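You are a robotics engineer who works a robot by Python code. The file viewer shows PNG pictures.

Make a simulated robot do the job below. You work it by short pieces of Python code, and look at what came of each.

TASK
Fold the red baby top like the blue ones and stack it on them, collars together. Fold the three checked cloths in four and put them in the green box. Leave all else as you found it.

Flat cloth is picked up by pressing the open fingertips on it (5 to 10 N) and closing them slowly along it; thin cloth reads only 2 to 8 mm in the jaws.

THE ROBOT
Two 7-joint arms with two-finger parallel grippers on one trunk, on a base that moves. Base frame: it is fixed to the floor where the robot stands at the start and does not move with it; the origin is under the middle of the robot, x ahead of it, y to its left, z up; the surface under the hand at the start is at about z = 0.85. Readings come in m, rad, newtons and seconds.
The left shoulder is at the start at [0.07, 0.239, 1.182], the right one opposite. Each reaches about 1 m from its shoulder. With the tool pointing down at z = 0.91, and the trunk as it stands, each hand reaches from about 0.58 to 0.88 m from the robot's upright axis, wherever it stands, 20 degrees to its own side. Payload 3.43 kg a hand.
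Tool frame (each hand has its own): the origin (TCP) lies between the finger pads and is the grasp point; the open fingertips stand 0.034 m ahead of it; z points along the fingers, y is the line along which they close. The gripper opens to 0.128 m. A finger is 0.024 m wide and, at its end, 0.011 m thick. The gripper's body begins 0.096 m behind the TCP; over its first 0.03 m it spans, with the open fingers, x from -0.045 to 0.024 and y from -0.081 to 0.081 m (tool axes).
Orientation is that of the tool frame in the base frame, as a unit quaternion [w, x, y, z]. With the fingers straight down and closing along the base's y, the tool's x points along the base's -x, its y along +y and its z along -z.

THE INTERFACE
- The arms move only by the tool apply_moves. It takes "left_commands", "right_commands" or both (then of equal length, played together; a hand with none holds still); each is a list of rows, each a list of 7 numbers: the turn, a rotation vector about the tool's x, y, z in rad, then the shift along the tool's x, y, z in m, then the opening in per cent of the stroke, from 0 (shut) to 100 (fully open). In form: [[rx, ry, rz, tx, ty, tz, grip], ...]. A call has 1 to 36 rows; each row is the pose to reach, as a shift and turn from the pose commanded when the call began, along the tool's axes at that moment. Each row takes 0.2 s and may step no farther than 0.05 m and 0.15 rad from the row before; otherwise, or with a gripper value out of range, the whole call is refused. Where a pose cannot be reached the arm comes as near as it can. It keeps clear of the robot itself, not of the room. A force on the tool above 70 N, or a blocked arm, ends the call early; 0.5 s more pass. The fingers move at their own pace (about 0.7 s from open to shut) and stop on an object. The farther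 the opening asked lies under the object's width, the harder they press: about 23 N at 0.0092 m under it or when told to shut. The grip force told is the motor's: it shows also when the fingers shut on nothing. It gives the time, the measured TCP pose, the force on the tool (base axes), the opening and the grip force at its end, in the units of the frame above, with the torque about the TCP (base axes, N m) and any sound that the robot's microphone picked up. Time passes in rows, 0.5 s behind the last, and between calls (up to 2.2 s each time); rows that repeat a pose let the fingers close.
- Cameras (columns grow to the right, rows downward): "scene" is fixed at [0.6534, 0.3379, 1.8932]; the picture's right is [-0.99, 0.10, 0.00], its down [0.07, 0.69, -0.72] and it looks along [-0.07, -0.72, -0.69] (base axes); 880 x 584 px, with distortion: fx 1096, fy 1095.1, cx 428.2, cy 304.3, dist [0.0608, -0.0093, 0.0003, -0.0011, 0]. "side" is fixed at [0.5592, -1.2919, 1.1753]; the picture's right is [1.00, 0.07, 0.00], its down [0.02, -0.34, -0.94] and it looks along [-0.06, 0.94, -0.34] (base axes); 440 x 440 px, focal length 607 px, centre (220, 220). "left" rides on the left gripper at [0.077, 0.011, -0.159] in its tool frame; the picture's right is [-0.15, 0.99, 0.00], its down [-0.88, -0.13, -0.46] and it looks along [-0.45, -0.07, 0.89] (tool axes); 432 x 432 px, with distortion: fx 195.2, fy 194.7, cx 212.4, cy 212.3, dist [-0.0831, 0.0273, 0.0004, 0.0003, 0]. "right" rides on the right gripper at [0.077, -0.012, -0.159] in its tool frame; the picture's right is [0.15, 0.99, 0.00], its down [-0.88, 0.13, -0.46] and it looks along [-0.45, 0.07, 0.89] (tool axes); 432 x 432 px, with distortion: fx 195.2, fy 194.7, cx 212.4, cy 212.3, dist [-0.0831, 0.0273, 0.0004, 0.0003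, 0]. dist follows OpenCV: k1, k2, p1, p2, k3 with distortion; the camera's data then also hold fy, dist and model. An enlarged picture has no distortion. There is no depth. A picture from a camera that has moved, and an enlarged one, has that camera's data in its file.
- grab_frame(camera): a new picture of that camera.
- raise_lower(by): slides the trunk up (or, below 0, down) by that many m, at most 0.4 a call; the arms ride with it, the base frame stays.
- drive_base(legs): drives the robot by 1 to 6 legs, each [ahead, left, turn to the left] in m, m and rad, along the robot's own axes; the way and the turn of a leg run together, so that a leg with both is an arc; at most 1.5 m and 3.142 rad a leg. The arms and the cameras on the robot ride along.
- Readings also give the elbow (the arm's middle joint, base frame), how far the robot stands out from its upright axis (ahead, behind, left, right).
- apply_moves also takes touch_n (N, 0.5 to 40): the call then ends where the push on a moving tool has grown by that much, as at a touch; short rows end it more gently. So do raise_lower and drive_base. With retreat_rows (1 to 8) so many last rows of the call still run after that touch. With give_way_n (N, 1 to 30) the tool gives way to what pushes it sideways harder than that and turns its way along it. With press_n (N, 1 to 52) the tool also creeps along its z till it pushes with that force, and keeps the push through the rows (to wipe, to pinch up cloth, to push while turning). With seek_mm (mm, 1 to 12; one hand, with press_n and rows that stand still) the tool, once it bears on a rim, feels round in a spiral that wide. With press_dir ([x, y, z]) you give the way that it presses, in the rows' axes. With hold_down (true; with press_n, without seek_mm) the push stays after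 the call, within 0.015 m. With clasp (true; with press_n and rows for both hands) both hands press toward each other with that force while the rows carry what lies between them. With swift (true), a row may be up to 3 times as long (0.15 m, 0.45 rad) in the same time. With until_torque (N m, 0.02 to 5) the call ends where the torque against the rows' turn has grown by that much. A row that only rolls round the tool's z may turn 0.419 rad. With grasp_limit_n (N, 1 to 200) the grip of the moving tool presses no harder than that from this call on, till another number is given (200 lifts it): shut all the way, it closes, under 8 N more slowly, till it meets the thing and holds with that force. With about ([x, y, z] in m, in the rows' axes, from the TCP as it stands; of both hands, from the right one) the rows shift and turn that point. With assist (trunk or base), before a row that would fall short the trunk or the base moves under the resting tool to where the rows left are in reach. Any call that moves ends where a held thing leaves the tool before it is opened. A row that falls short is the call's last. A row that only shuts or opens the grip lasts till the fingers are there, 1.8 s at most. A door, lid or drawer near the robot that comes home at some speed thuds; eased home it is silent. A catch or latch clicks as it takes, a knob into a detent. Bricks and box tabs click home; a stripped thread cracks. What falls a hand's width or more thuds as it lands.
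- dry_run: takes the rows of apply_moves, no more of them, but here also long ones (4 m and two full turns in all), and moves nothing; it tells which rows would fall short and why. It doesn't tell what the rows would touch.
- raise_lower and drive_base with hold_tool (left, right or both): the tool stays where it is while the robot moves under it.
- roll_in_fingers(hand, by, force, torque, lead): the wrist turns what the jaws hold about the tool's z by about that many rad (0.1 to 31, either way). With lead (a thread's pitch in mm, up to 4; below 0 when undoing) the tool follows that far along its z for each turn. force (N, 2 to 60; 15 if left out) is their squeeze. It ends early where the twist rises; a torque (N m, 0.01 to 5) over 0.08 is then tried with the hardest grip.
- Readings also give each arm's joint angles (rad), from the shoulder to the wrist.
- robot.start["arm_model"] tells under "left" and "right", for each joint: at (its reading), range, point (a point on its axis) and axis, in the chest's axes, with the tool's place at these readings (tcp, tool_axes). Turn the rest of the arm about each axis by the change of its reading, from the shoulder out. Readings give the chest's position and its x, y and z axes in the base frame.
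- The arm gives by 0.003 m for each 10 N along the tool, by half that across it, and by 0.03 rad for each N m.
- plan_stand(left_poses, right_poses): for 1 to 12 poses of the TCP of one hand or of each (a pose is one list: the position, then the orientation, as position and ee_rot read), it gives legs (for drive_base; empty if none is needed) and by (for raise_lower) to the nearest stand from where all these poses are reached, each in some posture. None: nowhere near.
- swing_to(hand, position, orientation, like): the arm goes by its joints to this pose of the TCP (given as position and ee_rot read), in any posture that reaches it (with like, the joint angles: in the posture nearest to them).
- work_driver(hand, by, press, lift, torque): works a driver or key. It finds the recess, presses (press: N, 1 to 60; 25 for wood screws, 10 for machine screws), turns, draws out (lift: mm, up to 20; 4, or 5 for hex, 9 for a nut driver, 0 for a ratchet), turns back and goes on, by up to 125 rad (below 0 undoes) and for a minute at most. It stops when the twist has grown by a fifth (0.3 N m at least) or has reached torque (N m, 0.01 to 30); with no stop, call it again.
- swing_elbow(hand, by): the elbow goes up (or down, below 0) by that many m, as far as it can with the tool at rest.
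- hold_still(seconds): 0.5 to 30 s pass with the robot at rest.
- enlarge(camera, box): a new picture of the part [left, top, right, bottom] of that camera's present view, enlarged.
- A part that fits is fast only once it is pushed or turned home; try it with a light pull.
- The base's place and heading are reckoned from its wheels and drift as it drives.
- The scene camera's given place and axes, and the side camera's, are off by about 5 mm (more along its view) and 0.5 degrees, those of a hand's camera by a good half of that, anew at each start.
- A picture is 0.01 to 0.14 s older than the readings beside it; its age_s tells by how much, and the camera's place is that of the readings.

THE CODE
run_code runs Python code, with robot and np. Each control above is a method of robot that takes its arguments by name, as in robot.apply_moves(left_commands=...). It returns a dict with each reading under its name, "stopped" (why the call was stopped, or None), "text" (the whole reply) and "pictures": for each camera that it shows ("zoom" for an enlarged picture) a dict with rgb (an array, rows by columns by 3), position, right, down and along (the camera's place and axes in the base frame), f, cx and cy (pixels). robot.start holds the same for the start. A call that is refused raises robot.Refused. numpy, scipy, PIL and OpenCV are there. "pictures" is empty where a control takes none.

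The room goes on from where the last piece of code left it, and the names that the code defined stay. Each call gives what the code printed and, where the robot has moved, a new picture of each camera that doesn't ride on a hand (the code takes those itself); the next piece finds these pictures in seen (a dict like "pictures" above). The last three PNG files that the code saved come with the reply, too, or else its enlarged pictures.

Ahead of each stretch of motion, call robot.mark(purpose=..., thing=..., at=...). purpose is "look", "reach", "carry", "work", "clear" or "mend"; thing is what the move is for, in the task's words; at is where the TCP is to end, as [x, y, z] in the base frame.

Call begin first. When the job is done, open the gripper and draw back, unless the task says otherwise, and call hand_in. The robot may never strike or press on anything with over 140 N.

Request:
begin()

```text
The code runs in /workdir/runs/start0.
clock: 0.0
left_position: [0.5197, -0.0507, 1.0049]
left_ee_rot: [-0.001, 0.0, 1.0, 0.0]
left_ft_force: [0.0, 0.0, 0.0]
left_torque: [0.0, 0.0, 0.0]
left_gripper_width: 0.1279
left_gripper_force: 0.0
left_joint angles: [1.574, 0.182, -1.408, 1.791, -1.534, 1.728, -1.529]
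left_elbow: [0.497, 0.285, 1.189]
right_position: [0.3944, -0.4554, 1.0291]
right_ee_rot: [-0.001, 0.0, 1.0, 0.001]
right_ft_force: [0.0, 0.0, 0.0]
right_torque: [0.0, 0.0, 0.0]
right_gripper_width: 0.1279
right_gripper_force: 0.0
right_joint angles: [-0.073, 2.009, 0.024, 2.258, -1.257, 1.257, -2.482]
right_elbow: [0.116, -0.627, 1.362]
trunk travel left (down, up): [-0.662, 0.278]
robot x, y, heading: [-0.0012, -0.0003, -0.001]
stands out: [0.58, 0.3, 0.34, 0.72]
chest position: [0.004, -0.0022, 1.1818]
chest axes: [[1.0, 0.0, -0.0033], [0.0, 1.0, 0.0019], [0.0033, -0.0019, 1.0]]
at 0 s; pictures: scene, side
```

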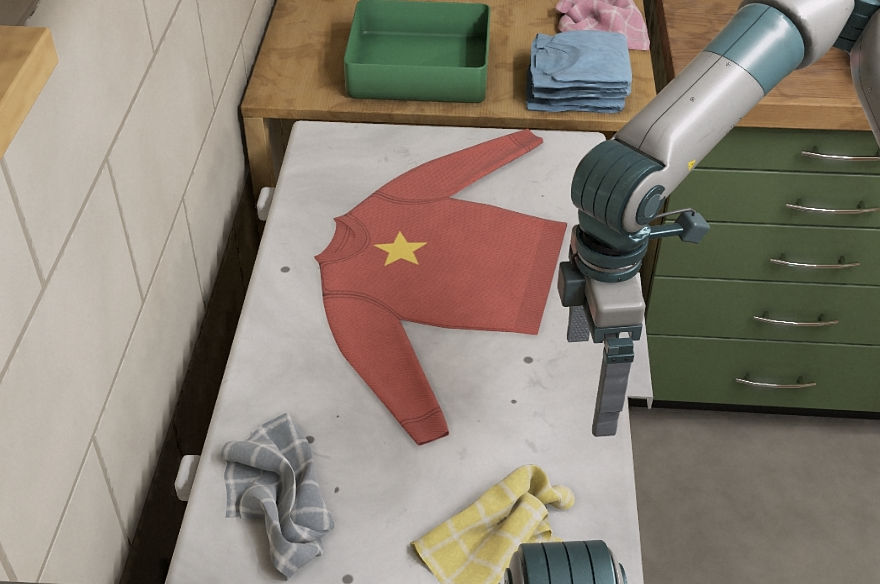

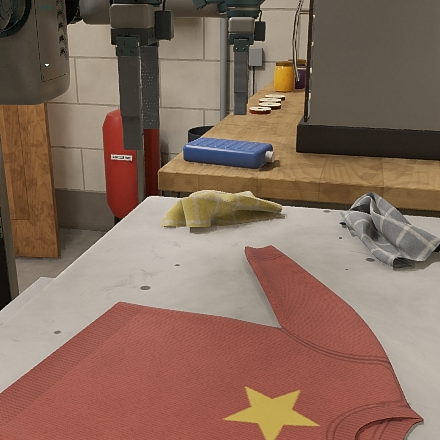

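```python
import numpy as np, cv2, json
from PIL import Image
print(robot.start.keys())
for k,v in robot.start['pictures'].items():
    print(k,{a:(b if a!='rgb' else b.shape) for a,b in v.items()})
print(robot.start['arm_model'])
L=robot.grab_frame(camera='left'); R=robot.grab_frame(camera='right')
print(L['text'])
Image.fromarray(L['pictures']['left']['rgb']).resize((864,864),Image.LANCZOS).save('l.png')
Image.fromarray(R['pictures']['right']['rgb']).resize((864,864),Image.LANCZOS).save('r.png')
z=robot.enlarge(camera='scene',box=[480,0,680,133])
Image.fromarray(z['pictures']['zoom']['rgb']).save('z.png')
print({a:(b if a!='rgb' else b.shape) for a,b in z['pictures']['zoom'].items()})
```

```text
dict_keys(['stopped', 'text', 'clock', 'left_position', 'left_ee_rot', 'left_ft_force', 'left_torque', 'left_gripper_width', 'left_gripper_force', 'left_joint angles', 'left_elbow', 'right_position', 'right_ee_rot', 'right_ft_force', 'right_torque', 'right_gripper_width', 'right_gripper_force', 'right_joint angles', 'right_elbow', 'trunk travel left (down, up)', 'robot x, y, heading', 'stands out', 'chest position', 'chest axes', 'pictures', 'arm_model'])
scene {'position': array([0.6534, 0.3379, 1.8932]), 'right': array([-0.995 ,  0.0998,  0.    ]), 'down': array([ 0.0689,  0.6869, -0.7235]), 'along': array([-0.0722, -0.7199, -0.6904]), 'f': 1096.0, 'cx': 428.2, 'cy': 304.3, 'fy': 1095.1, 'dist': array([ 0.0608, -0.0093,  0.0003, -0.0011,  0.    ]), 'model': 'radial', 'age_s': 0.042, 'rgb': (584, 880, 3)}
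right {'position': array([ 0.3177, -0.4666,  1.1875]), 'right': array([-0.1463,  0.9893,  0.0016]), 'down': array([0.8814, 0.1297, 0.4542]), 'along': array([ 0.449 ,  0.0679, -0.8909]), 'f': 195.2, 'cx': 212.4, 'cy': 212.3, 'fy': 194.7, 'dist': array([-0.0831,  0.0273,  0.0004,  0.0003,  0.    ]), 'model': 'radial', 'age_s': 0.039, 'rgb': (432, 432, 3)}
left {'position': array([ 0.443 , -0.0393,  1.1643]), 'right': array([ 1.469e-01,  9.892e-01, -5.000e-04]), 'down': array([ 0.8811, -0.1306,  0.4547]), 'along': array([ 0.4496, -0.0672, -0.8907]), 'f': 195.2, 'cx': 212.4, 'cy': 212.3, 'fy': 194.7, 'dist': array([-0.0831,  0.0273,  0.0004,  0.0003,  0.    ]), 'model': 'radial', 'age_s': 0.035, 'rgb': (432, 432, 3)}
side {'position': array([ 0.5592, -1.2919,  1.1753]), 'right': array([0.9978, 0.0658, 0.    ]), 'down': array([ 0.0224, -0.3402, -0.9401]), 'along': array([-0.0619,  0.938 , -0.341 ]), 'f': 606.7, 'cx': 220.0, 'cy': 220.0, 'age_s': 0.038, 'rgb': (440, 440, 3)}
{'left': {'at': [1.57411, 0.18099, -1.40866, 1.79053, -1.53414, 1.72753, -1.52926], 'range': [[-1.15192, 2.96706], [-0.40143, 2.56563], [-2.56563, 2.56563], [0.03491, 2.51327], [-2.86234, 2.86234], [-2.00713, 2.00713], [-3.00197, 3.00197]], 'point': [[0.066, 0.1655, 0.0003], [0.066, 0.2417, 0.0001], [0.1925, 0.2648, 0.0009], [0.4932, 0.2871, 0.0081], [0.5213, 0.1797, 0.0266], [0.5116, -0.0461, 0.063], [0.5119, -0.0463, 0.008]], 'axis': [[0.0, -1.0, 0.0019], [-0.0066, 0.0019, 1.0], [-0.9837, -0.1799, -0.0062], [0.0356, -0.1606, -0.9864], [0.0421, 0.9864, -0.1591], [0.9991, -0.0417, 0.0056], [-0.0055, 0.0033, 1.0]], 'slides': [False, False, False, False, False, False, False], 'tcp': [0.5129, -0.0469, -0.173], 'tool_axes': [[-1.0, 0.0002, -0.0055], [0.0002, 1.0, -0.0033], [0.0055, -0.0033, -1.0]]}, 'right': {'at':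 [-0.0733, 2.0087, 0.02426, 2.25828, -1.25699, 1.25611, -2.48256], 'range': [[-1.15192, 2.96706], [-0.40143, 2.56563], [-2.56563, 2.56563], [0.03491, 2.51327], [-2.86234, 2.86234], [-2.00713, 2.00713], [-3.00197, 3.00197]], 'point': [[0.066, -0.1611, 0.0009], [0.066, -0.2372, 0.001], [0.0698, -0.3535, 0.0556], [0.1113, -0.6245, 0.1814], [0.2139, -0.5844, 0.1581], [0.3862, -0.4512, 0.0879], [0.3865, -0.4512, 0.0329]], 'axis': [[0.0, -1.0, 0.0019], [-0.9976, 0.0001, 0.0698], [0.0296, -0.9048, 0.4247], [0.039, 0.4256, 0.9041], [0.7531, 0.5821, -0.3066], [-0.6127, 0.7903, -0.0042], [0.0051, -0.0014, -1.0]], 'slides': [False, False, False, False, False, False, False], 'tcp': [0.3874, -0.4515, -0.1481], 'tool_axes': [[-1.0, -0.0004, -0.0051], [-0.0004, 1.0, -0.0014], [0.0051, -0.0014, -1.0]]}}
taken
{'position': array([0.6534, 0.3379, 1.8932]), 'right': array([-0.995 ,  0.0998,  0.    ]), 'down': array([ 0.0689,  0.6869, -0.7235]), 'along': array([-0.0722, -0.7199, -0.6904]), 'f': 4800.4, 'cx': -222.7, 'cy': 1328.0, 'age_s': 0.042, 'rgb': (580, 880, 3)}
at 0 s; pictures: l.png, r.png, z.png
```

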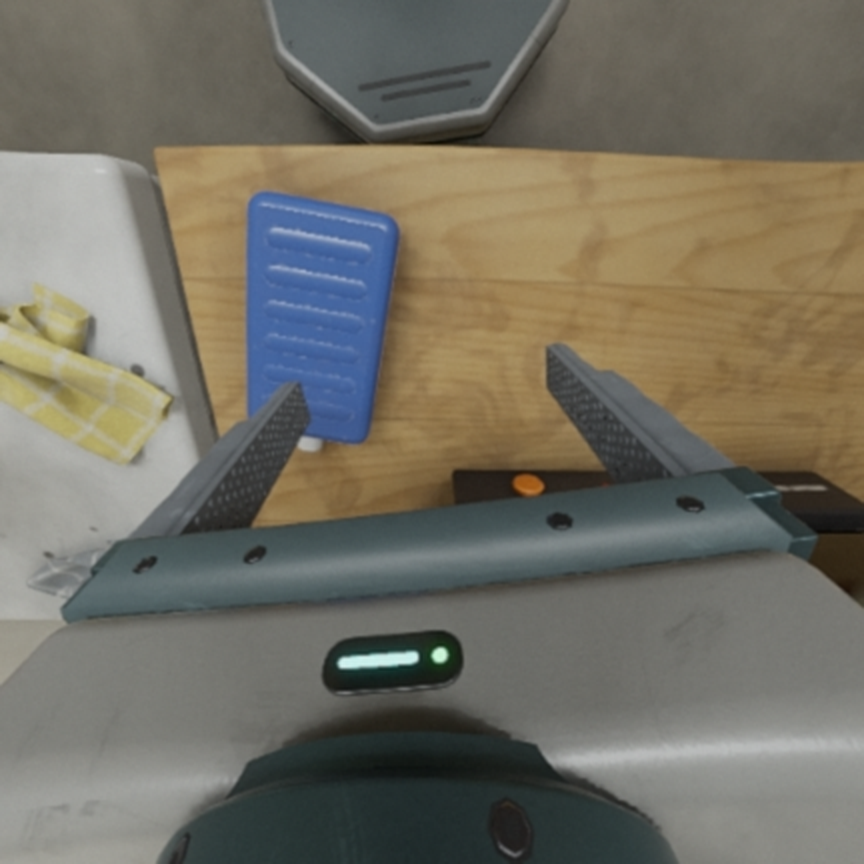

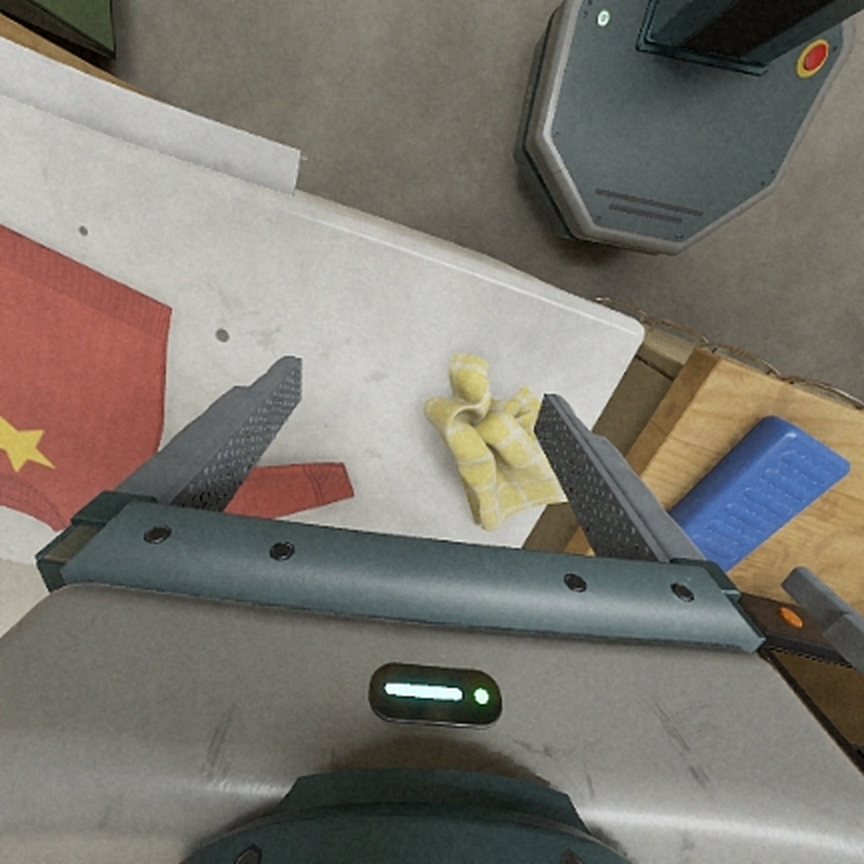

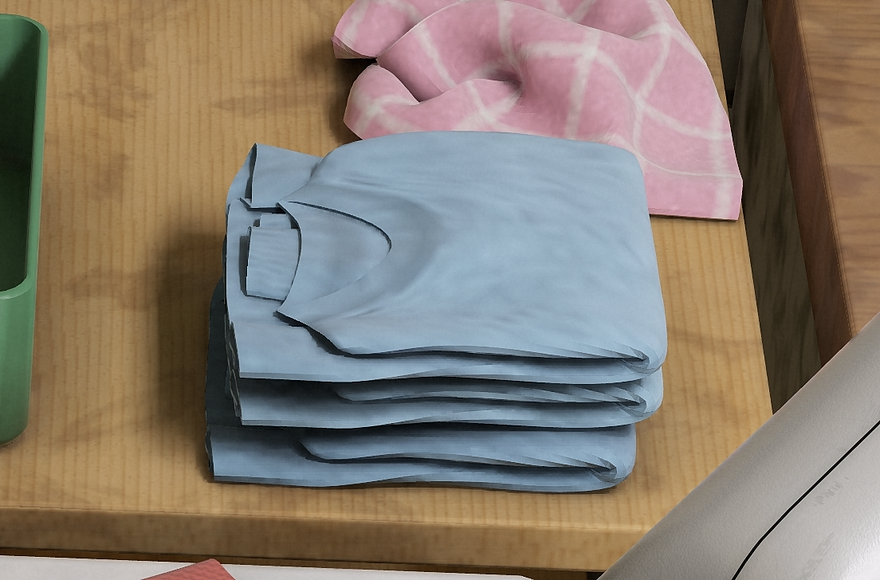

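```python
from scipy.spatial.transform import Rotation as Rot
def camK(c):
    return np.array([[c['f'],0,c['cx']],[0,c.get('fy',c['f']),c['cy']],[0,0,1.]]), np.array(c.get('dist',np.zeros(5)),float)
def camR(c):
    M=np.array([c['right'],c['down'],c['along']],float)
    U,_,Vt=np.linalg.svd(M); return U@Vt
def ray(c,uv):
    K,d=camK(c)
    n=cv2.undistortPointsIter(np.array(uv,float).reshape(-1,1,2),K,d,None,None,(3,50,1e-9)).reshape(-1,2)
    r=np.c_[n,np.ones(len(n))]@camR(c)
    return r/np.linalg.norm(r,axis=1,keepdims=True)
def bp(c,uv,z):
    r=ray(c,uv); p=np.array(c['position']); t=(z-p[2])/r[:,2]
    o=p+r*t[:,None]
    return o[0] if np.ndim(uv)==1 else o
def proj(c,P):
    K,d=camK(c); P=np.array(P,float)
    q=(P.reshape(-1,3)-c['position'])@camR(c).T
    o=cv2.projectPoints(q,np.zeros(3),np.zeros(3),K,d)[0].reshape(-1,2)
    return o[0] if P.ndim==1 else o
def tri(*obs):
    A=np.zeros((3,3));b=np.zeros(3);Ls=[]
    for c,uv in obs:
        r=ray(c,uv)[0];M=np.eye(3)-np.outer(r,r);A+=M;b+=M@c['position'];Ls.append((M,np.array(c['position'])))
    X=np.linalg.solve(A,b)
    return X,[round(float(np.linalg.norm(M@(X-p))),4) for M,p in Ls]
def zoom(cam,box,name=None):
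    z=robot.enlarge(camera=cam,box=list(map(int,box)))['pictures']['zoom']
    if name: Image.fromarray(z['rgb']).save(name)
    return z
def grab(cam,name=None,s=2):
    c=robot.grab_frame(camera=cam)['pictures'][cam]
    if name:
        im=Image.fromarray(c['rgb']); im.resize((im.width*s,im.height*s),Image.LANCZOS).save(name)
    return c
np.set_printoptions(precision=4,suppress=True)
S0=robot.start['pictures']['scene'];D0=robot.start['pictures']['side'];R0=R['pictures']['right'];L0=L['pictures']['left']
zb=zoom('scene',[515,20,645,120],'z1.png')
zt=zoom('scene',[290,110,600,460],'z2.png')
zs=zoom('side',[0,160,440,440],'z3.png')
for z in (zb,zt,zs): print({a:(b if a!='rgb' else b.shape) for a,b in z.items()})
```

```text
{'position': array([0.6534, 0.3379, 1.8932]), 'right': array([-0.995 ,  0.0998,  0.    ]), 'down': array([ 0.0689,  0.6869, -0.7235]), 'along': array([-0.0722, -0.7199, -0.6904]), 'f': 6385.7, 'cx': -441.8, 'cy': 1651.3, 'age_s': 0.042, 'rgb': (580, 880, 3)}
{'position': array([0.6534, 0.3379, 1.8932]), 'right': array([-0.995 ,  0.0998,  0.    ]), 'down': array([ 0.0689,  0.6869, -0.7235]), 'along': array([-0.0722, -0.7199, -0.6904]), 'f': 1818.1, 'cx': 412.1, 'cy': 322.0, 'age_s': 0.042, 'rgb': (580, 880, 3)}
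{'position': array([ 0.5592, -1.2919,  1.1753]), 'right': array([0.9978, 0.0658, 0.    ]), 'down': array([ 0.0224, -0.3402, -0.9401]), 'along': array([-0.0619,  0.938 , -0.341 ]), 'f': 606.7, 'cx': 220.0, 'cy': 220.0, 'age_s': 0.038, 'rgb': (440, 440, 3)}
at 0 s; pictures: z1.png, z2.png, z3.png
```

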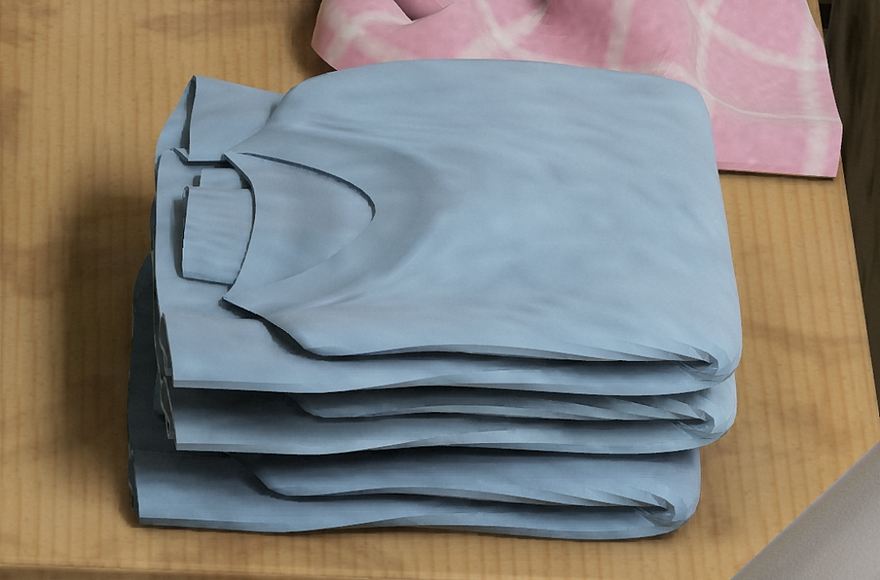

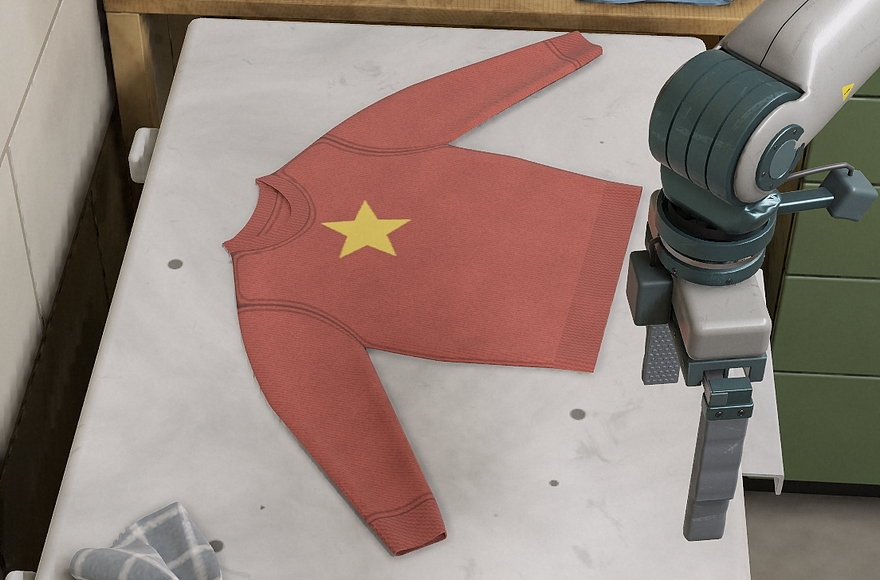

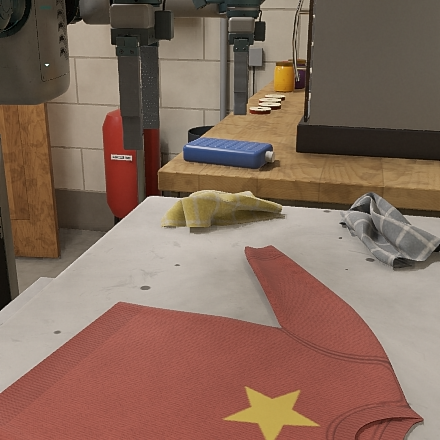

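```python
print('hem',tri((S0,(538,334)),(D0,(120,302))), tri((S0,(538,334)),(R0,(85.5,154))))
print('spot',tri((S0,(528,359.5)),(D0,(145,288))), tri((S0,(528,359.5)),(R0,(111,167.5))))
print('spot',tri((S0,(514,401.5)),(D0,(177,265))))
print('armpit',tri((S0,(402,320)),(D0,(281,328))))
print('cuff',tri((S0,(449,433)),(D0,(245,247))),tri((S0,(449,433)),(R0,(172,231.5))))
print('cuff',tri((S0,(419,445)),(D0,(273,246))),tri((S0,(419,445)),(R0,(177,248))))
```

```text
hem (array([ 0.4036, -0.6783,  0.8494]), [0.0001, 0.0001]) (array([ 0.4052, -0.672 ,  0.8562]), [0.0002, 0.0002])
spot (array([ 0.4244, -0.6355,  0.8468]), [0.0003, 0.0003]) (array([ 0.425 , -0.6316,  0.8511]), [0.0, 0.0])
spot (array([ 0.4541, -0.5651,  0.8467]), [0.0003, 0.0003])
armpit (array([ 0.5846, -0.724 ,  0.8488]), [0.0019, 0.0019])
cuff (array([ 0.5424, -0.516 ,  0.8544]), [0.0002, 0.0002]) (array([ 0.5418, -0.5163,  0.8535]), [0.0005, 0.0005])
cuff (array([ 0.5808, -0.5032,  0.8517]), [0.0006, 0.0006]) (array([ 0.5808, -0.5026,  0.8536]), [0.0008, 0.0008])
at 0 s; pictures: none, as the robot has not moved
```

```python
def ortho(c,z,xr=(0.1,1.0),yr=(-1.6,-0.1),res=0.0015,name=None,grid=0.1,pts=None):
    # picture: up = +x, left = +y  (as the robot sees it)
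    xs=np.arange(xr[1],xr[0],-res); ys=np.arange(yr[1],yr[0],-res)
    Y,X=np.meshgrid(ys,xs)
    P=np.c_[X.ravel(),Y.ravel(),np.full(X.size,z)]
    q=(P-c['position'])@camR(c).T
    K,d=camK(c)
    x=q[:,0]/q[:,2];y=q[:,1]/q[:,2];r2=x*x+y*y
    k=1+d[0]*r2+d[1]*r2*r2
    xd=x*k+2*d[2]*x*y+d[3]*(r2+2*x*x); yd=y*k+d[2]*(r2+2*y*y)+2*d[3]*x*y
    u=(K[0,0]*xd+K[0,2]);v=(K[1,1]*yd+K[1,2])
    u[(q[:,2]<=0)|(r2>4)]=-99
    im=cv2.remap(c['rgb'],u.reshape(X.shape).astype(np.float32),v.reshape(X.shape).astype(np.float32),cv2.INTER_CUBIC)
    raw=im.copy()
    if grid:
        ov=im.copy()
        for gx in np.arange(np.ceil(xr[0]/grid)*grid,xr[1],grid):
            r=int(round((xr[1]-gx)/res)); cv2.line(ov,(0,r),(im.shape[1],r),(0,255,255),1)
        for gy in np.arange(np.ceil(yr[0]/grid)*grid,yr[1],grid):
            cc=int(round((yr[1]-gy)/res)); cv2.line(ov,(cc,0),(cc,im.shape[0]),(0,255,255),1)
        im=cv2.addWeighted(ov,0.35,im,0.65,0)
        for gx in np.arange(np.ceil(xr[0]/grid)*grid,xr[1],grid):
            r=int(round((xr[1]-gx)/res)); cv2.putText(im,'%.2f'%gx,(2,r-2),0,0.4,(0,0,255),1)
        for gy in np.arange(np.ceil(yr[0]/grid)*grid,yr[1],grid):
            cc=int(round((yr[1]-gy)/res)); cv2.putText(im,'%.2f'%gy,(cc+2,12),0,0.4,(0,0,255),1)
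    if pts is not None:
        for p in pts:
            cv2.circle(im,(int(round((yr[1]-p[1])/res)),int(round((xr[1]-p[0])/res))),3,(0,0,0),-1)
    if name: Image.fromarray(im).save(name)
    return raw
ortho(S0,0.85,xr=(0.0,1.0),yr=(-1.85,-0.1),name='o.png');
ortho(S0,0.852,xr=(0.25,0.85),yr=(-1.25,-0.45),res=0.0008,name='o2.png',grid=0.05);
ortho(R0,0.85,xr=(0.0,1.0),yr=(-1.2,0.3),name='o3.png');
```

```text
at 0 s; pictures: o.png, o2.png, o3.png
```

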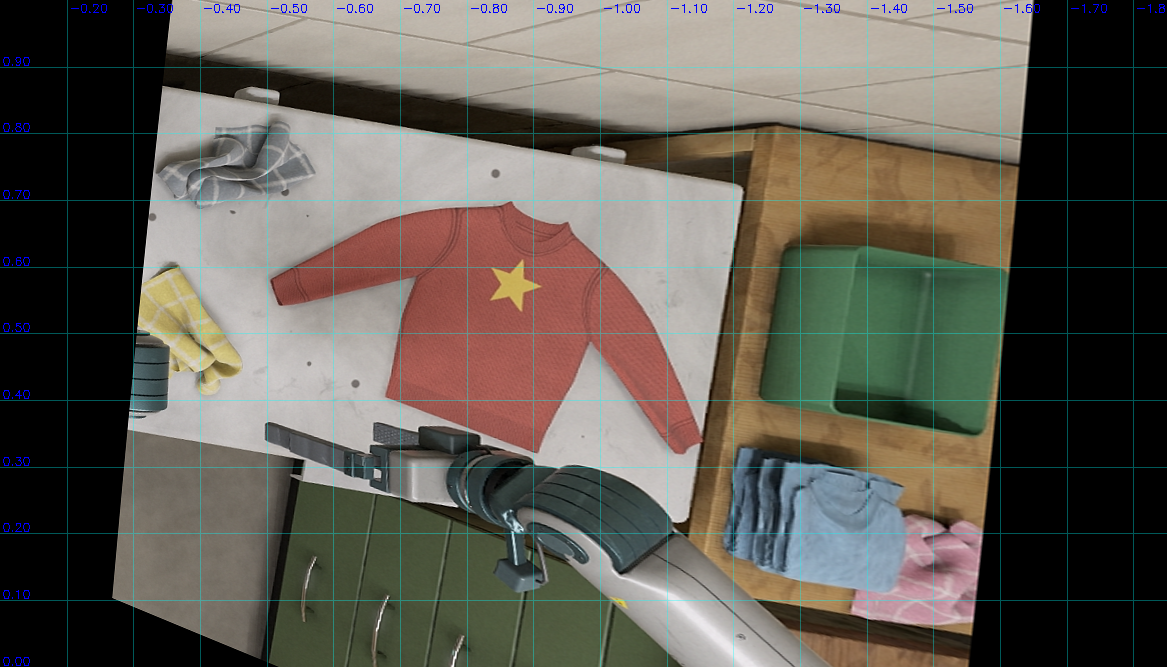

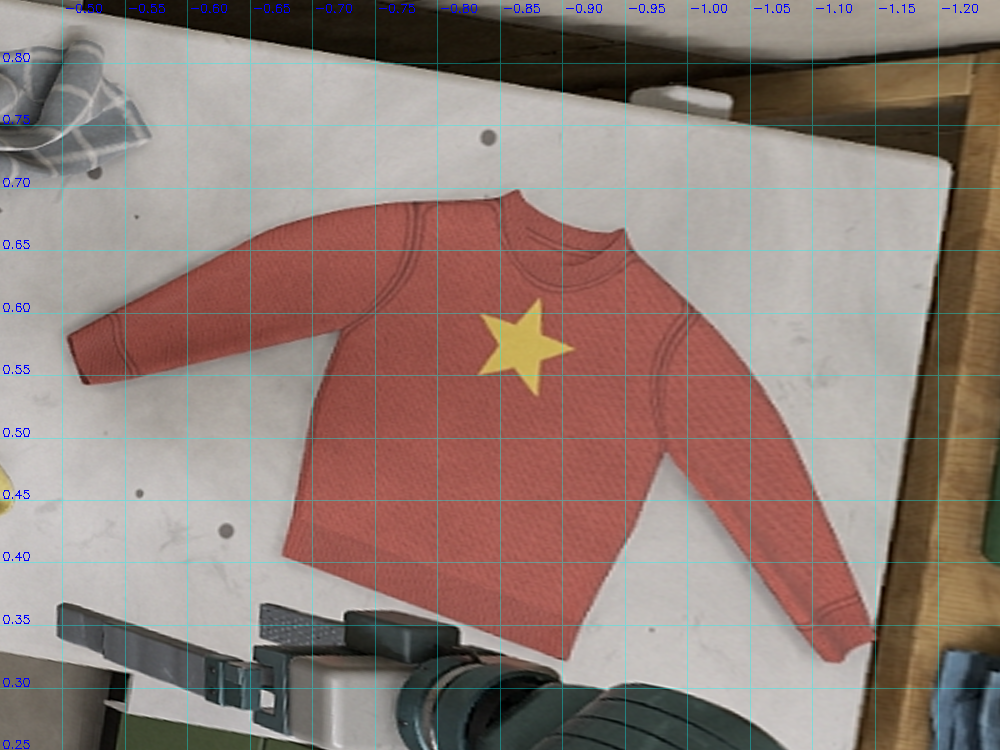

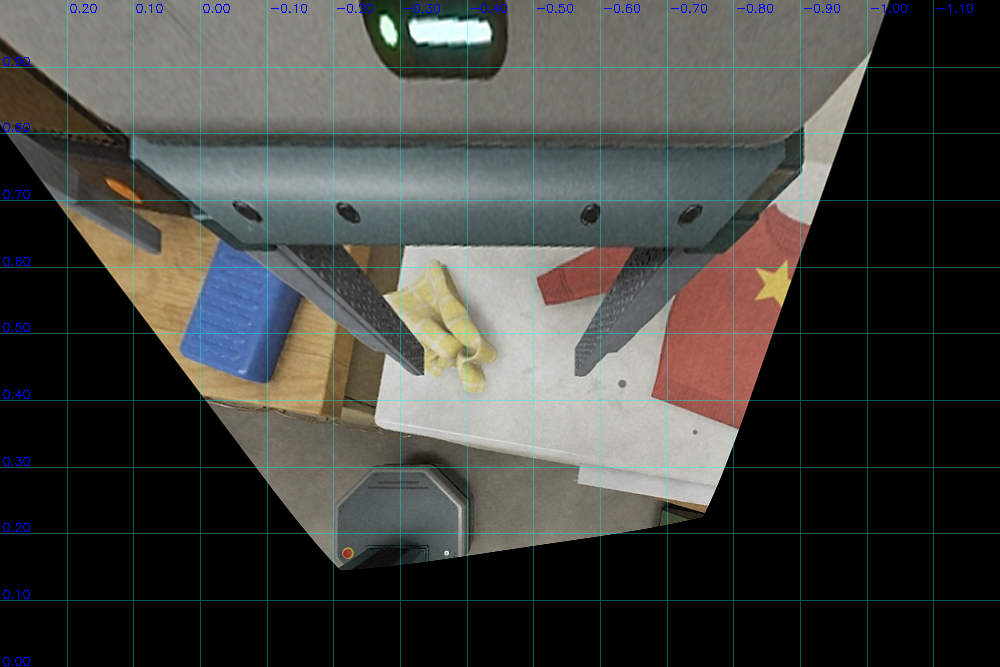

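```python
for n,uv,z in [('cab floor',(660,405),0),('cab floor',(878,416),0),('counter',(735,126),0.85),('counter',(878,130),0.85),('wood FL',(241,108),.85),('wood FR',(618,124),.85),('box',(347,97),.85),('box',(486,102),.85),('frz',(296,121),.85),('frz',(604,132),.85),('frz',(645,583),.85),('frz',(167,583),.85),('handle',(652,398),.84)]:
    print(n,bp(S0,uv,z))
for uv in [(243,100),(258,0)]:
    pass
print(bp(R0,(115/2,60/2),0),bp(R0,(115/2,0),0))
for uv in [(520,150),(575,240),(665,252),(790,180),(845,40)]: print('base',bp(R0,np.array(uv)/2,0.2))
zoom('scene',[620,0,880,430],'z1.png');zoom('scene',[330,0,660,130],'z2.png');zoom('right',[0,0,216,216],'z3.png');
```

```text
cab floor [-0.0366 -1.2529  0.    ]
cab floor [-0.512  -1.1746 -0.    ]
counter [-0.0027 -1.1242  0.85  ]
counter [-0.229  -1.0877  0.85  ]
wood FL [ 0.8109 -1.2599  0.85  ]
wood FR [ 0.1873 -1.1503  0.85  ]
box [ 0.6313 -1.2765  0.85  ]
box [ 0.3962 -1.2378  0.85  ]
frz [ 0.7192 -1.2126  0.85  ]
frz [ 0.2153 -1.1301  0.85  ]
frz [ 0.3541 -0.2909  0.85  ]
frz [ 0.8689 -0.3432  0.85  ]
handle [ 0.2766 -0.5596  0.84  ]
[ 0.0455 -1.2608  0.    ] [-0.0573 -1.2332  0.    ]
base [ 0.1271 -0.2861  0.2   ]
base [ 0.2828 -0.1147  0.2   ]
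base [0.2705 0.1103 0.2   ]
base [0.0792 0.334  0.2   ]
base [-0.1388  0.2947  0.2   ]
at 0 s; pictures: z1.png, z2.png, z3.png
```

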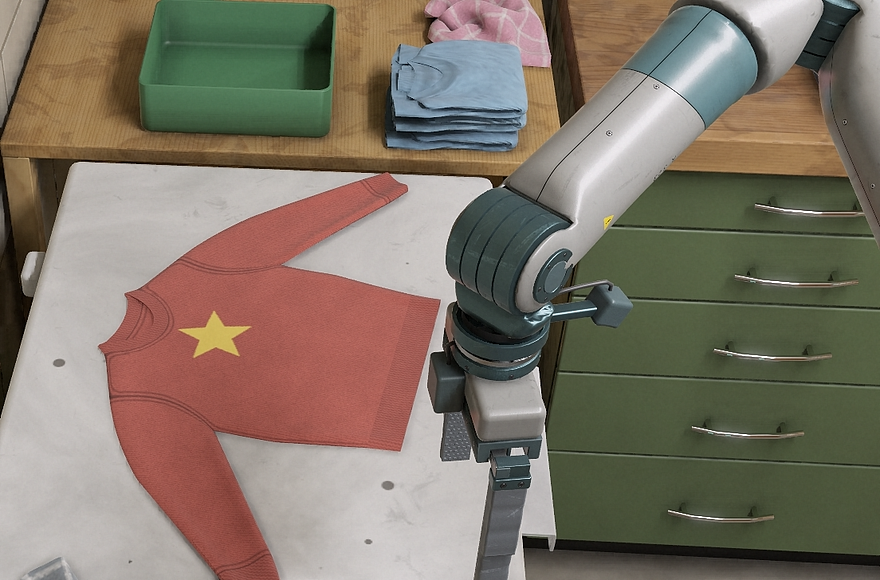

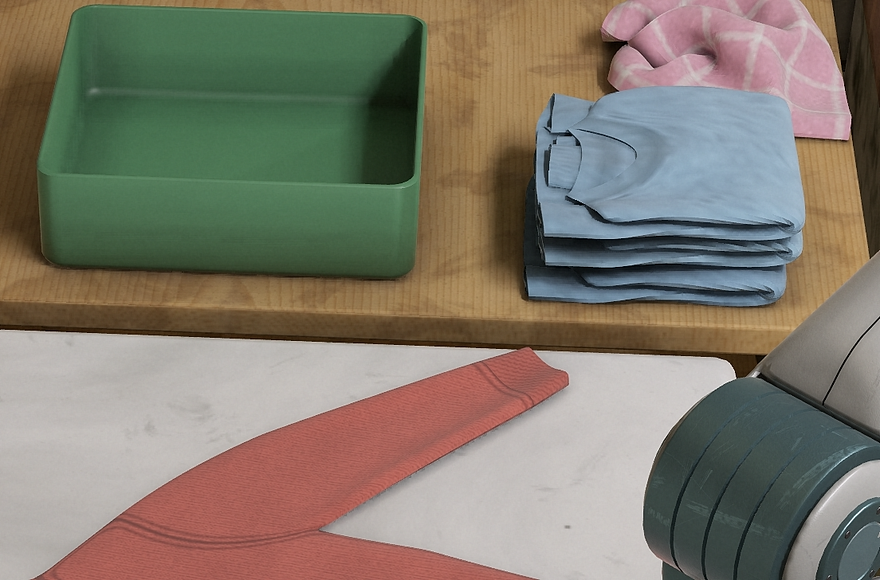

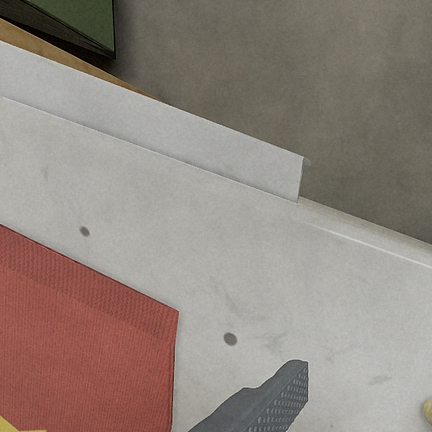

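```python
from scipy.optimize import least_squares
AM=robot.start['arm_model']
def fk(hand,q,full=False):
    m=AM[hand]; Rm=np.eye(3); t=np.zeros(3); pts=[];axs=[]
    for i in range(7):
        a=np.array(m['axis'][i]);a=a/np.linalg.norm(a);p=np.array(m['point'][i])
        pts.append(Rm@p+t);axs.append(Rm@a)
        d=q[i]-m['at'][i]
        K=np.array([[0,-a[2],a[1]],[a[2],0,-a[0]],[-a[1],a[0],0]])
        Ri=np.eye(3)+np.sin(d)*K+(1-np.cos(d))*K@K
        t=Rm@(p-Ri@p)+t; Rm=Rm@Ri
    P=Rm@np.array(m['tcp'])+t; T=Rm@np.array(m['tool_axes']).T
    return (P,T,np.array(pts),np.array(axs)) if full else (P,T)
def ik(hand,P,T,q0,it=60):
    rg=np.array(AM[hand]['range']);q=np.array(q0,float)
    for _ in range(it):
        p,t,pts,axs=fk(hand,q,True)
        e=np.r_[P-p,0.3*Rot.from_matrix(T@t.T).as_rotvec()]
        if np.linalg.norm(e)<2e-4: break
        J=np.r_[np.cross(axs,p-pts).T,0.3*axs.T]
        for k in range(3):
            dq=J.T@np.linalg.solve(J@J.T+1e-4*np.eye(6),e)
            lim=((q<=rg[:,0]+0.0201)&(dq<0))|((q>=rg[:,1]-0.0201)&(dq>0))
            if not lim.any(): break
            J=J.copy();J[:,lim]=0
        s=max(1,np.abs(dq).max()/0.3)
        q=np.clip(q+dq/s,rg[:,0]+0.02,rg[:,1]-0.02)
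    return q,np.linalg.norm(e)
def Rdown(yaw,tilt=0,roll=0):
    # yaw: heading of the tool's -x in the base; tilt>0: fingers lean toward the heading; roll about heading axis
    return Rot.from_euler('z',yaw).as_matrix()@Rot.from_euler('x',roll).as_matrix()@Rot.from_euler('y',-tilt).as_matrix()@np.diag([-1.,1,-1])
for h in ('left','right'):
    P,T,pts,axs=fk(h,robot.start[h+'_joint angles'],True);print(h,P,pts)
for up in (0,0.15,0.27):
    print('trunk up',up)
    for x in np.arange(0.95,0.29,-0.05):
        row=''
        for y in np.arange(0.7,-0.51,-0.05):
            q,e=ik('left',np.array([x,y,0.885-1.182-up]),Rdown(0),AM['left']['at'])
            row+='#' if e<1e-3 else '.'
        print('%.2f'%x,row)
print('     y from 0.7 to -0.5')
```

```text
left [ 0.513  -0.0465 -0.1728] [[ 0.066   0.1655  0.0003]
 [ 0.066   0.2417  0.0001]
 [ 0.1925  0.2649  0.0009]
 [ 0.4932  0.2875  0.0081]
 [ 0.5213  0.1802  0.0266]
 [ 0.5117 -0.0456  0.0632]
 [ 0.512  -0.0458  0.0082]]
right [ 0.3873 -0.4518 -0.148 ] [[ 0.066  -0.1611  0.0009]
 [ 0.066  -0.2372  0.001 ]
 [ 0.0698 -0.3535  0.0556]
 [ 0.1113 -0.6244  0.1815]
 [ 0.2139 -0.5844  0.1582]
 [ 0.3862 -0.4513  0.088 ]
 [ 0.3865 -0.4513  0.033 ]]
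trunk up 0
0.95 .........................
0.90 .........................
0.85 .........................
0.80 .......#######...........
0.75 .....############........
0.70 ....##############.......
0.65 ...################......
0.60 ..##################.....
0.55 ..##################.....
0.50 ..##################.....
0.45 ..##################.....
0.40 .###################.....
0.35 .######.....########.....
0.30 ..####........######.....
trunk up 0.15
0.95 .........................
0.90 .........................
0.85 .........................
0.80 .........##..............
0.75 ......#########..........
0.70 ....#############........
0.65 ....##############.......
0.60 ...################......
0.55 ..##################.....
0.50 ..##################.....
0.45 ..##################.....
0.40 .###################.....
0.35 .###################.....
0.30 .########.##########.....
trunk up 0.27
0.95 .........................
0.90 .........................
0.85 .........................
0.80 .........................
0.75 ........####.............
0.70 ......#########..........
0.65 ....#############........
0.60 ....##############.......
0.55 ...################......
0.50 ..#################......
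0.45 ..##################.....
0.40 ..##################.....
0.35 .###################.....
0.30 .###################.....
     y from 0.7 to -0.5
at 0 s; pictures: none, as the robot has not moved
```

```python
TH=np.radians(-9.4); EA=np.array([np.cos(TH),np.sin(TH),0]); EB=np.array([-np.sin(TH),np.cos(TH),0])
def ab(p): p=np.array(p,float); return np.array([p[...,:2]@EA[:2],p[...,:2]@EB[:2]]).T
def W(a,b,z=0.85): return a*EA+b*EB+np.array([0,0,z])
z1=zoom('right',[20,0,92,72],'z1.png'); z2=zoom('scene',[630,330,790,436],'z2.png')
for z in (0,0.05,0.1,0.15):
    print(z, ab(bp(S0,[(655,399),(878,409)],z)).tolist(), ab(bp(R0,[(42.5,0),(56.5,26)],z)).tolist())
for z in (0.75,0.8,0.85,0.9):
    print(z,ab(bp(S0,[(735,120),(878,124),(647,0),(668,90)],z)).round(3).tolist())
```

```text
0 [[0.17823243104441444, -1.2596304324046053], [-0.3180633361262722, -1.2635097664139538]] [[0.16788975680017224, -1.2881175977098298], [0.2372525852158181, -1.2396694226851033]]
0.05 [[0.1890925086037885, -1.2147405541682785], [-0.29409593321377436, -1.2185174337615758]] [[0.1772266878706692, -1.2510787899073803], [0.24366897614249836, -1.2046705380415894]]
0.1 [[0.19995258616316244, -1.1698506759319518], [-0.2701285303012764, -1.1735251011091985]] [[0.18656361894116613, -1.2140399821049306], [0.2500853670691787, -1.1696716533980756]]
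0.15 [[0.2108126637225363, -1.124960797695625], [-0.24616112738877857, -1.128532768456821]] [[0.19590055001166312, -1.1770011743024809], [0.25650175799585895, -1.1346727687545617]]
0.75 [[0.139, -1.277], [-0.114, -1.278], [0.264, -1.716], [0.251, -1.371]]
0.8 [[0.159, -1.202], [-0.083, -1.203], [0.278, -1.621], [0.266, -1.291]]
0.85 [[0.179, -1.127], [-0.052, -1.128], [0.293, -1.527], [0.281, -1.212]]
0.9 [[0.198, -1.052], [-0.021, -1.053], [0.307, -1.433], [0.296, -1.133]]
at 0 s; pictures: z1.png, z2.png
```

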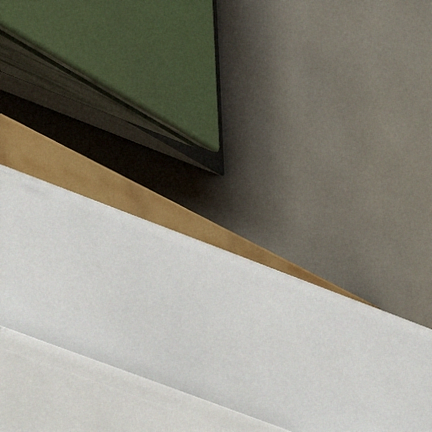

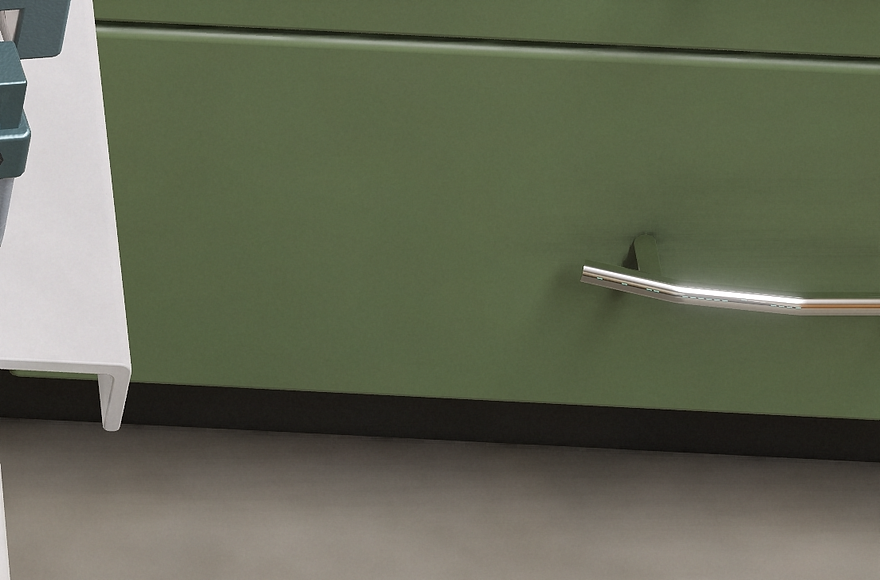

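```python
def Rz(a): return Rot.from_euler('z',a).as_matrix()
def reach(hand,P,T,stand,up,q0=None,n=6):
    C=np.array([stand[0],stand[1],1.182+up]); Rb=Rz(stand[2])
    best=None; rng=np.random.default_rng(0)
    q0=np.array(AM['left']['at'])*(1 if hand=='left' else np.array([1,1,-1,1,-1,1,-1])) if q0 is None else q0
    for k in range(n):
        q,e=ik(hand,Rb.T@(np.array(P)-C),Rb.T@T,q0+(rng.normal(0,.5,7) if k else 0))
        if best is None or e<best[1]: best=(q,e)
        if e<1e-3: break
    return best
st=np.r_[W(0.04,-0.72)[:2],np.radians(-20)]; print(st)
H=st[2]
tests=[('L shoulder','left',(0.675,-0.78,0.885),Rdown(H-np.pi/2)),('R shoulder','right',(0.595,-1.0,0.885),Rdown(H+np.pi/2)),
('L high','left',W(0.75,-0.62,1.25),Rdown(H-np.pi/2)),('R high','right',W(0.72,-0.86,1.25),Rdown(H+np.pi/2)),
('L near','left',W(0.47,-0.6,0.885),Rdown(H-np.pi/2)),('R near','right',W(0.47,-0.84,0.885),Rdown(H+np.pi/2)),
('L stack','left',W(0.56,-1.16,0.97),Rdown(H-np.pi/2)),('R stack','right',W(0.56,-1.3,0.97),Rdown(H+np.pi/2)),
('R box','right',W(0.76,-1.25,0.9),Rdown(H)),('R pink','right',W(0.45,-1.48,0.9),Rdown(H-1)),('L grey','left',W(0.84,-0.33,0.885),Rdown(H+.3))]
for up in (0,0.1,0.18):
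    print('up',up)
    for n,h,P,T in tests:
        q,e=reach(h,P,T,st,up); print('  %-11s %.3f'%(n,e),q.round(2))
```

```text
[-0.0781 -0.7169 -0.3491]
up 0
  L shoulder  0.141 [ 1.99  0.33 -2.55  1.8  -1.82  0.66 -2.98]
  R shoulder  0.015 [ 1.03 -0.38  0.14  0.97  2.8   1.99  1.69]
  L high      0.201 [ 1.81  0.57 -1.16  1.77 -1.38  1.99 -2.98]
  R high      0.028 [ 2.12 -0.38  2.55  0.3   0.74  1.92  1.79]
  L near      0.000 [ 2.13  0.5  -2.53  2.42 -1.72  0.78 -2.98]
  R near      0.147 [ 0.03 -0.38 -0.38  2.24  2.64  1.99  1.62]
  L stack     0.153 [ 1.58 -0.38 -1.47  0.95 -1.78  1.56 -2.98]
  R stack     0.000 [ 1.52 -0.25  1.44  1.53  1.62  1.69  0.3 ]
  R box       0.000 [ 1.48 -0.03  1.47  0.53  1.7   1.55  2.65]
  R pink      0.000 [1.45 0.16 1.55 1.32 1.69 1.59 2.66]
  L grey      0.000 [ 1.41  0.83 -1.43  0.94 -1.67  1.53 -2.73]
up 0.1
  L shoulder  0.126 [ 1.8   0.32 -2.55  1.67 -1.91  0.62 -2.98]
  R shoulder  0.000 [ 0.9  -0.38  0.14  0.95  2.79  1.84  1.68]
  L high      0.188 [ 1.67  0.57 -1.18  1.86 -1.5   1.99 -2.98]
  R high      0.056 [ 1.85 -0.35  0.96  0.05  2.27  1.98  1.89]
  L near      0.000 [ 1.66  0.67 -2.26  2.32 -1.98  1.07 -2.98]
  R near      0.082 [ 0.03 -0.38 -0.29  2.09  2.7   1.99  1.63]
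  L stack     0.109 [ 1.72 -0.38 -2.04  1.19 -1.37  1.04 -2.98]
  R stack     0.000 [ 1.38 -0.25  1.5   1.51  1.75  1.59  0.32]
  R box       0.001 [1.36 0.12 1.49 0.17 1.71 1.39 2.84]
  R pink      0.000 [1.33 0.18 1.66 1.25 1.78 1.46 2.7 ]
  L grey      0.000 [ 1.28  0.77 -1.46  0.83 -1.66  1.37 -2.79]
up 0.18
  L shoulder  0.120 [ 1.65  0.3  -2.55  1.55 -1.99  0.57 -2.98]
  R shoulder  0.000 [ 0.87 -0.37  0.2   0.77  2.75  1.63  1.7 ]
  L high      0.235 [ 1.47  0.79 -1.16  1.84 -1.59  1.93 -2.98]
  R high      0.070 [ 1.77 -0.35  2.55  0.05  0.66  1.86  1.89]
  L near      0.000 [ 1.47  0.65 -2.26  2.2  -2.13  1.04 -2.98]
  R near      0.029 [ 0.05 -0.38 -0.22  1.94  2.74  1.99  1.63]
  L stack     0.111 [ 1.54 -0.38 -2.04  1.09 -1.55  1.05 -2.98]
  R stack     0.000 [ 1.27 -0.23  1.54  1.44  1.86  1.5   0.35]
  R box       0.020 [1.29 0.   1.71 0.44 1.57 1.25 2.68]
  R pink      0.000 [1.22 0.21 1.74 1.12 1.84 1.35 2.75]
  L grey      0.000 [ 1.18  0.66 -1.47  0.61 -1.63  1.24 -2.9 ]
at 0 s; pictures: none, as the robot has not moved
```

```python
ST={}
def upd(r,show=True):
    ST.update({k:v for k,v in r.items() if k!='pictures'})
    if show:
        print('t %.1f stop:%s'%(r['clock'],r['stopped']))
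        for h in ('left','right'):
            if h+'_position' in r:
                print(' ',h,np.round(r[h+'_position'],4),'F',np.round(r[h+'_ft_force'],1),'w %.4f'%r[h+'_gripper_width'],'gf',r[h+'_gripper_force'],'q',np.round(r[h+'_joint angles'],2))
    return r
robot.mark(purpose='reach',thing='red baby top',at=[0.39,-0.94,1.10])
r=upd(robot.raise_lower(by=0.10))
x0,y0,h0=r['robot x, y, heading']
d=Rz(-st[2])@np.array([st[0]-x0,st[1]-y0,0])
r=robot.drive_base(legs=[[0,0,float(st[2]-h0)],[float(d[0]),float(d[1]),0]]); upd(r); print(r['text'])
L1=grab('left','l.png');R1=grab('right','r.png')
```

```text
t 1.9 stop:None
  left [ 0.5204 -0.0507  1.1047] F [-0.1 -1.  -1. ] w 0.1279 gf 0.0 q [ 1.58  0.18 -1.41  1.79 -1.53  1.72 -1.53]
  right [ 0.3945 -0.4557  1.1285] F [-0.6  0.2 -0.3] w 0.1279 gf 0.0 q [-0.07  2.01  0.02  2.26 -1.26  1.26 -2.48]
t 7.0 stop:None
  left [ 0.4064 -0.9417  1.105 ] F [-0.5 -1.1 -0.4] w 0.1279 gf 0.1 q [ 1.58  0.18 -1.41  1.79 -1.53  1.72 -1.53]
  right [ 0.1545 -1.2823  1.1286] F [-0.7 -0.4 -0.7] w 0.1279 gf 0.0 q [-0.08  2.01  0.03  2.26 -1.25  1.25 -2.48]
clock: 7.0
left_position: [0.4064, -0.9417, 1.105]
left_ee_rot: [-0.001, 0.168, 0.986, 0.002]
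left_ft_force: [-0.5, -1.1, -0.4]
left_torque: [0.18, -0.09, 0.0]
left_gripper_width: 0.1279
left_gripper_force: 0.1
left_joint angles: [1.578, 0.183, -1.412, 1.792, -1.531, 1.724, -1.529]
left_elbow: [0.496, -0.615, 1.29]
right_position: [0.1545, -1.2823, 1.1286]
right_ee_rot: [-0.001, 0.168, 0.986, 0.003]
right_ft_force: [-0.7, -0.4, -0.7]
right_torque: [0.06, -0.13, 0.0]
right_gripper_width: 0.1279
right_gripper_force: 0.0
right_joint angles: [-0.075, 2.011, 0.028, 2.26, -1.255, 1.255, -2.48]
right_elbow: [-0.165, -1.351, 1.463]
trunk travel left (down, up): [-0.762, 0.178]
robot x, y, heading: [-0.0658, -0.7189, -0.338]
stands out: [0.58, 0.3, 0.34, 0.72]
chest position: [-0.0644, -0.7273, 1.2819]
chest axes: [[0.9439, -0.3303, -0.0038], [0.3303, 0.9439, 0.0041], [0.0022, -0.0051, 1.0]]
at 7 s; pictures: scene, side, l.png, r.png
```

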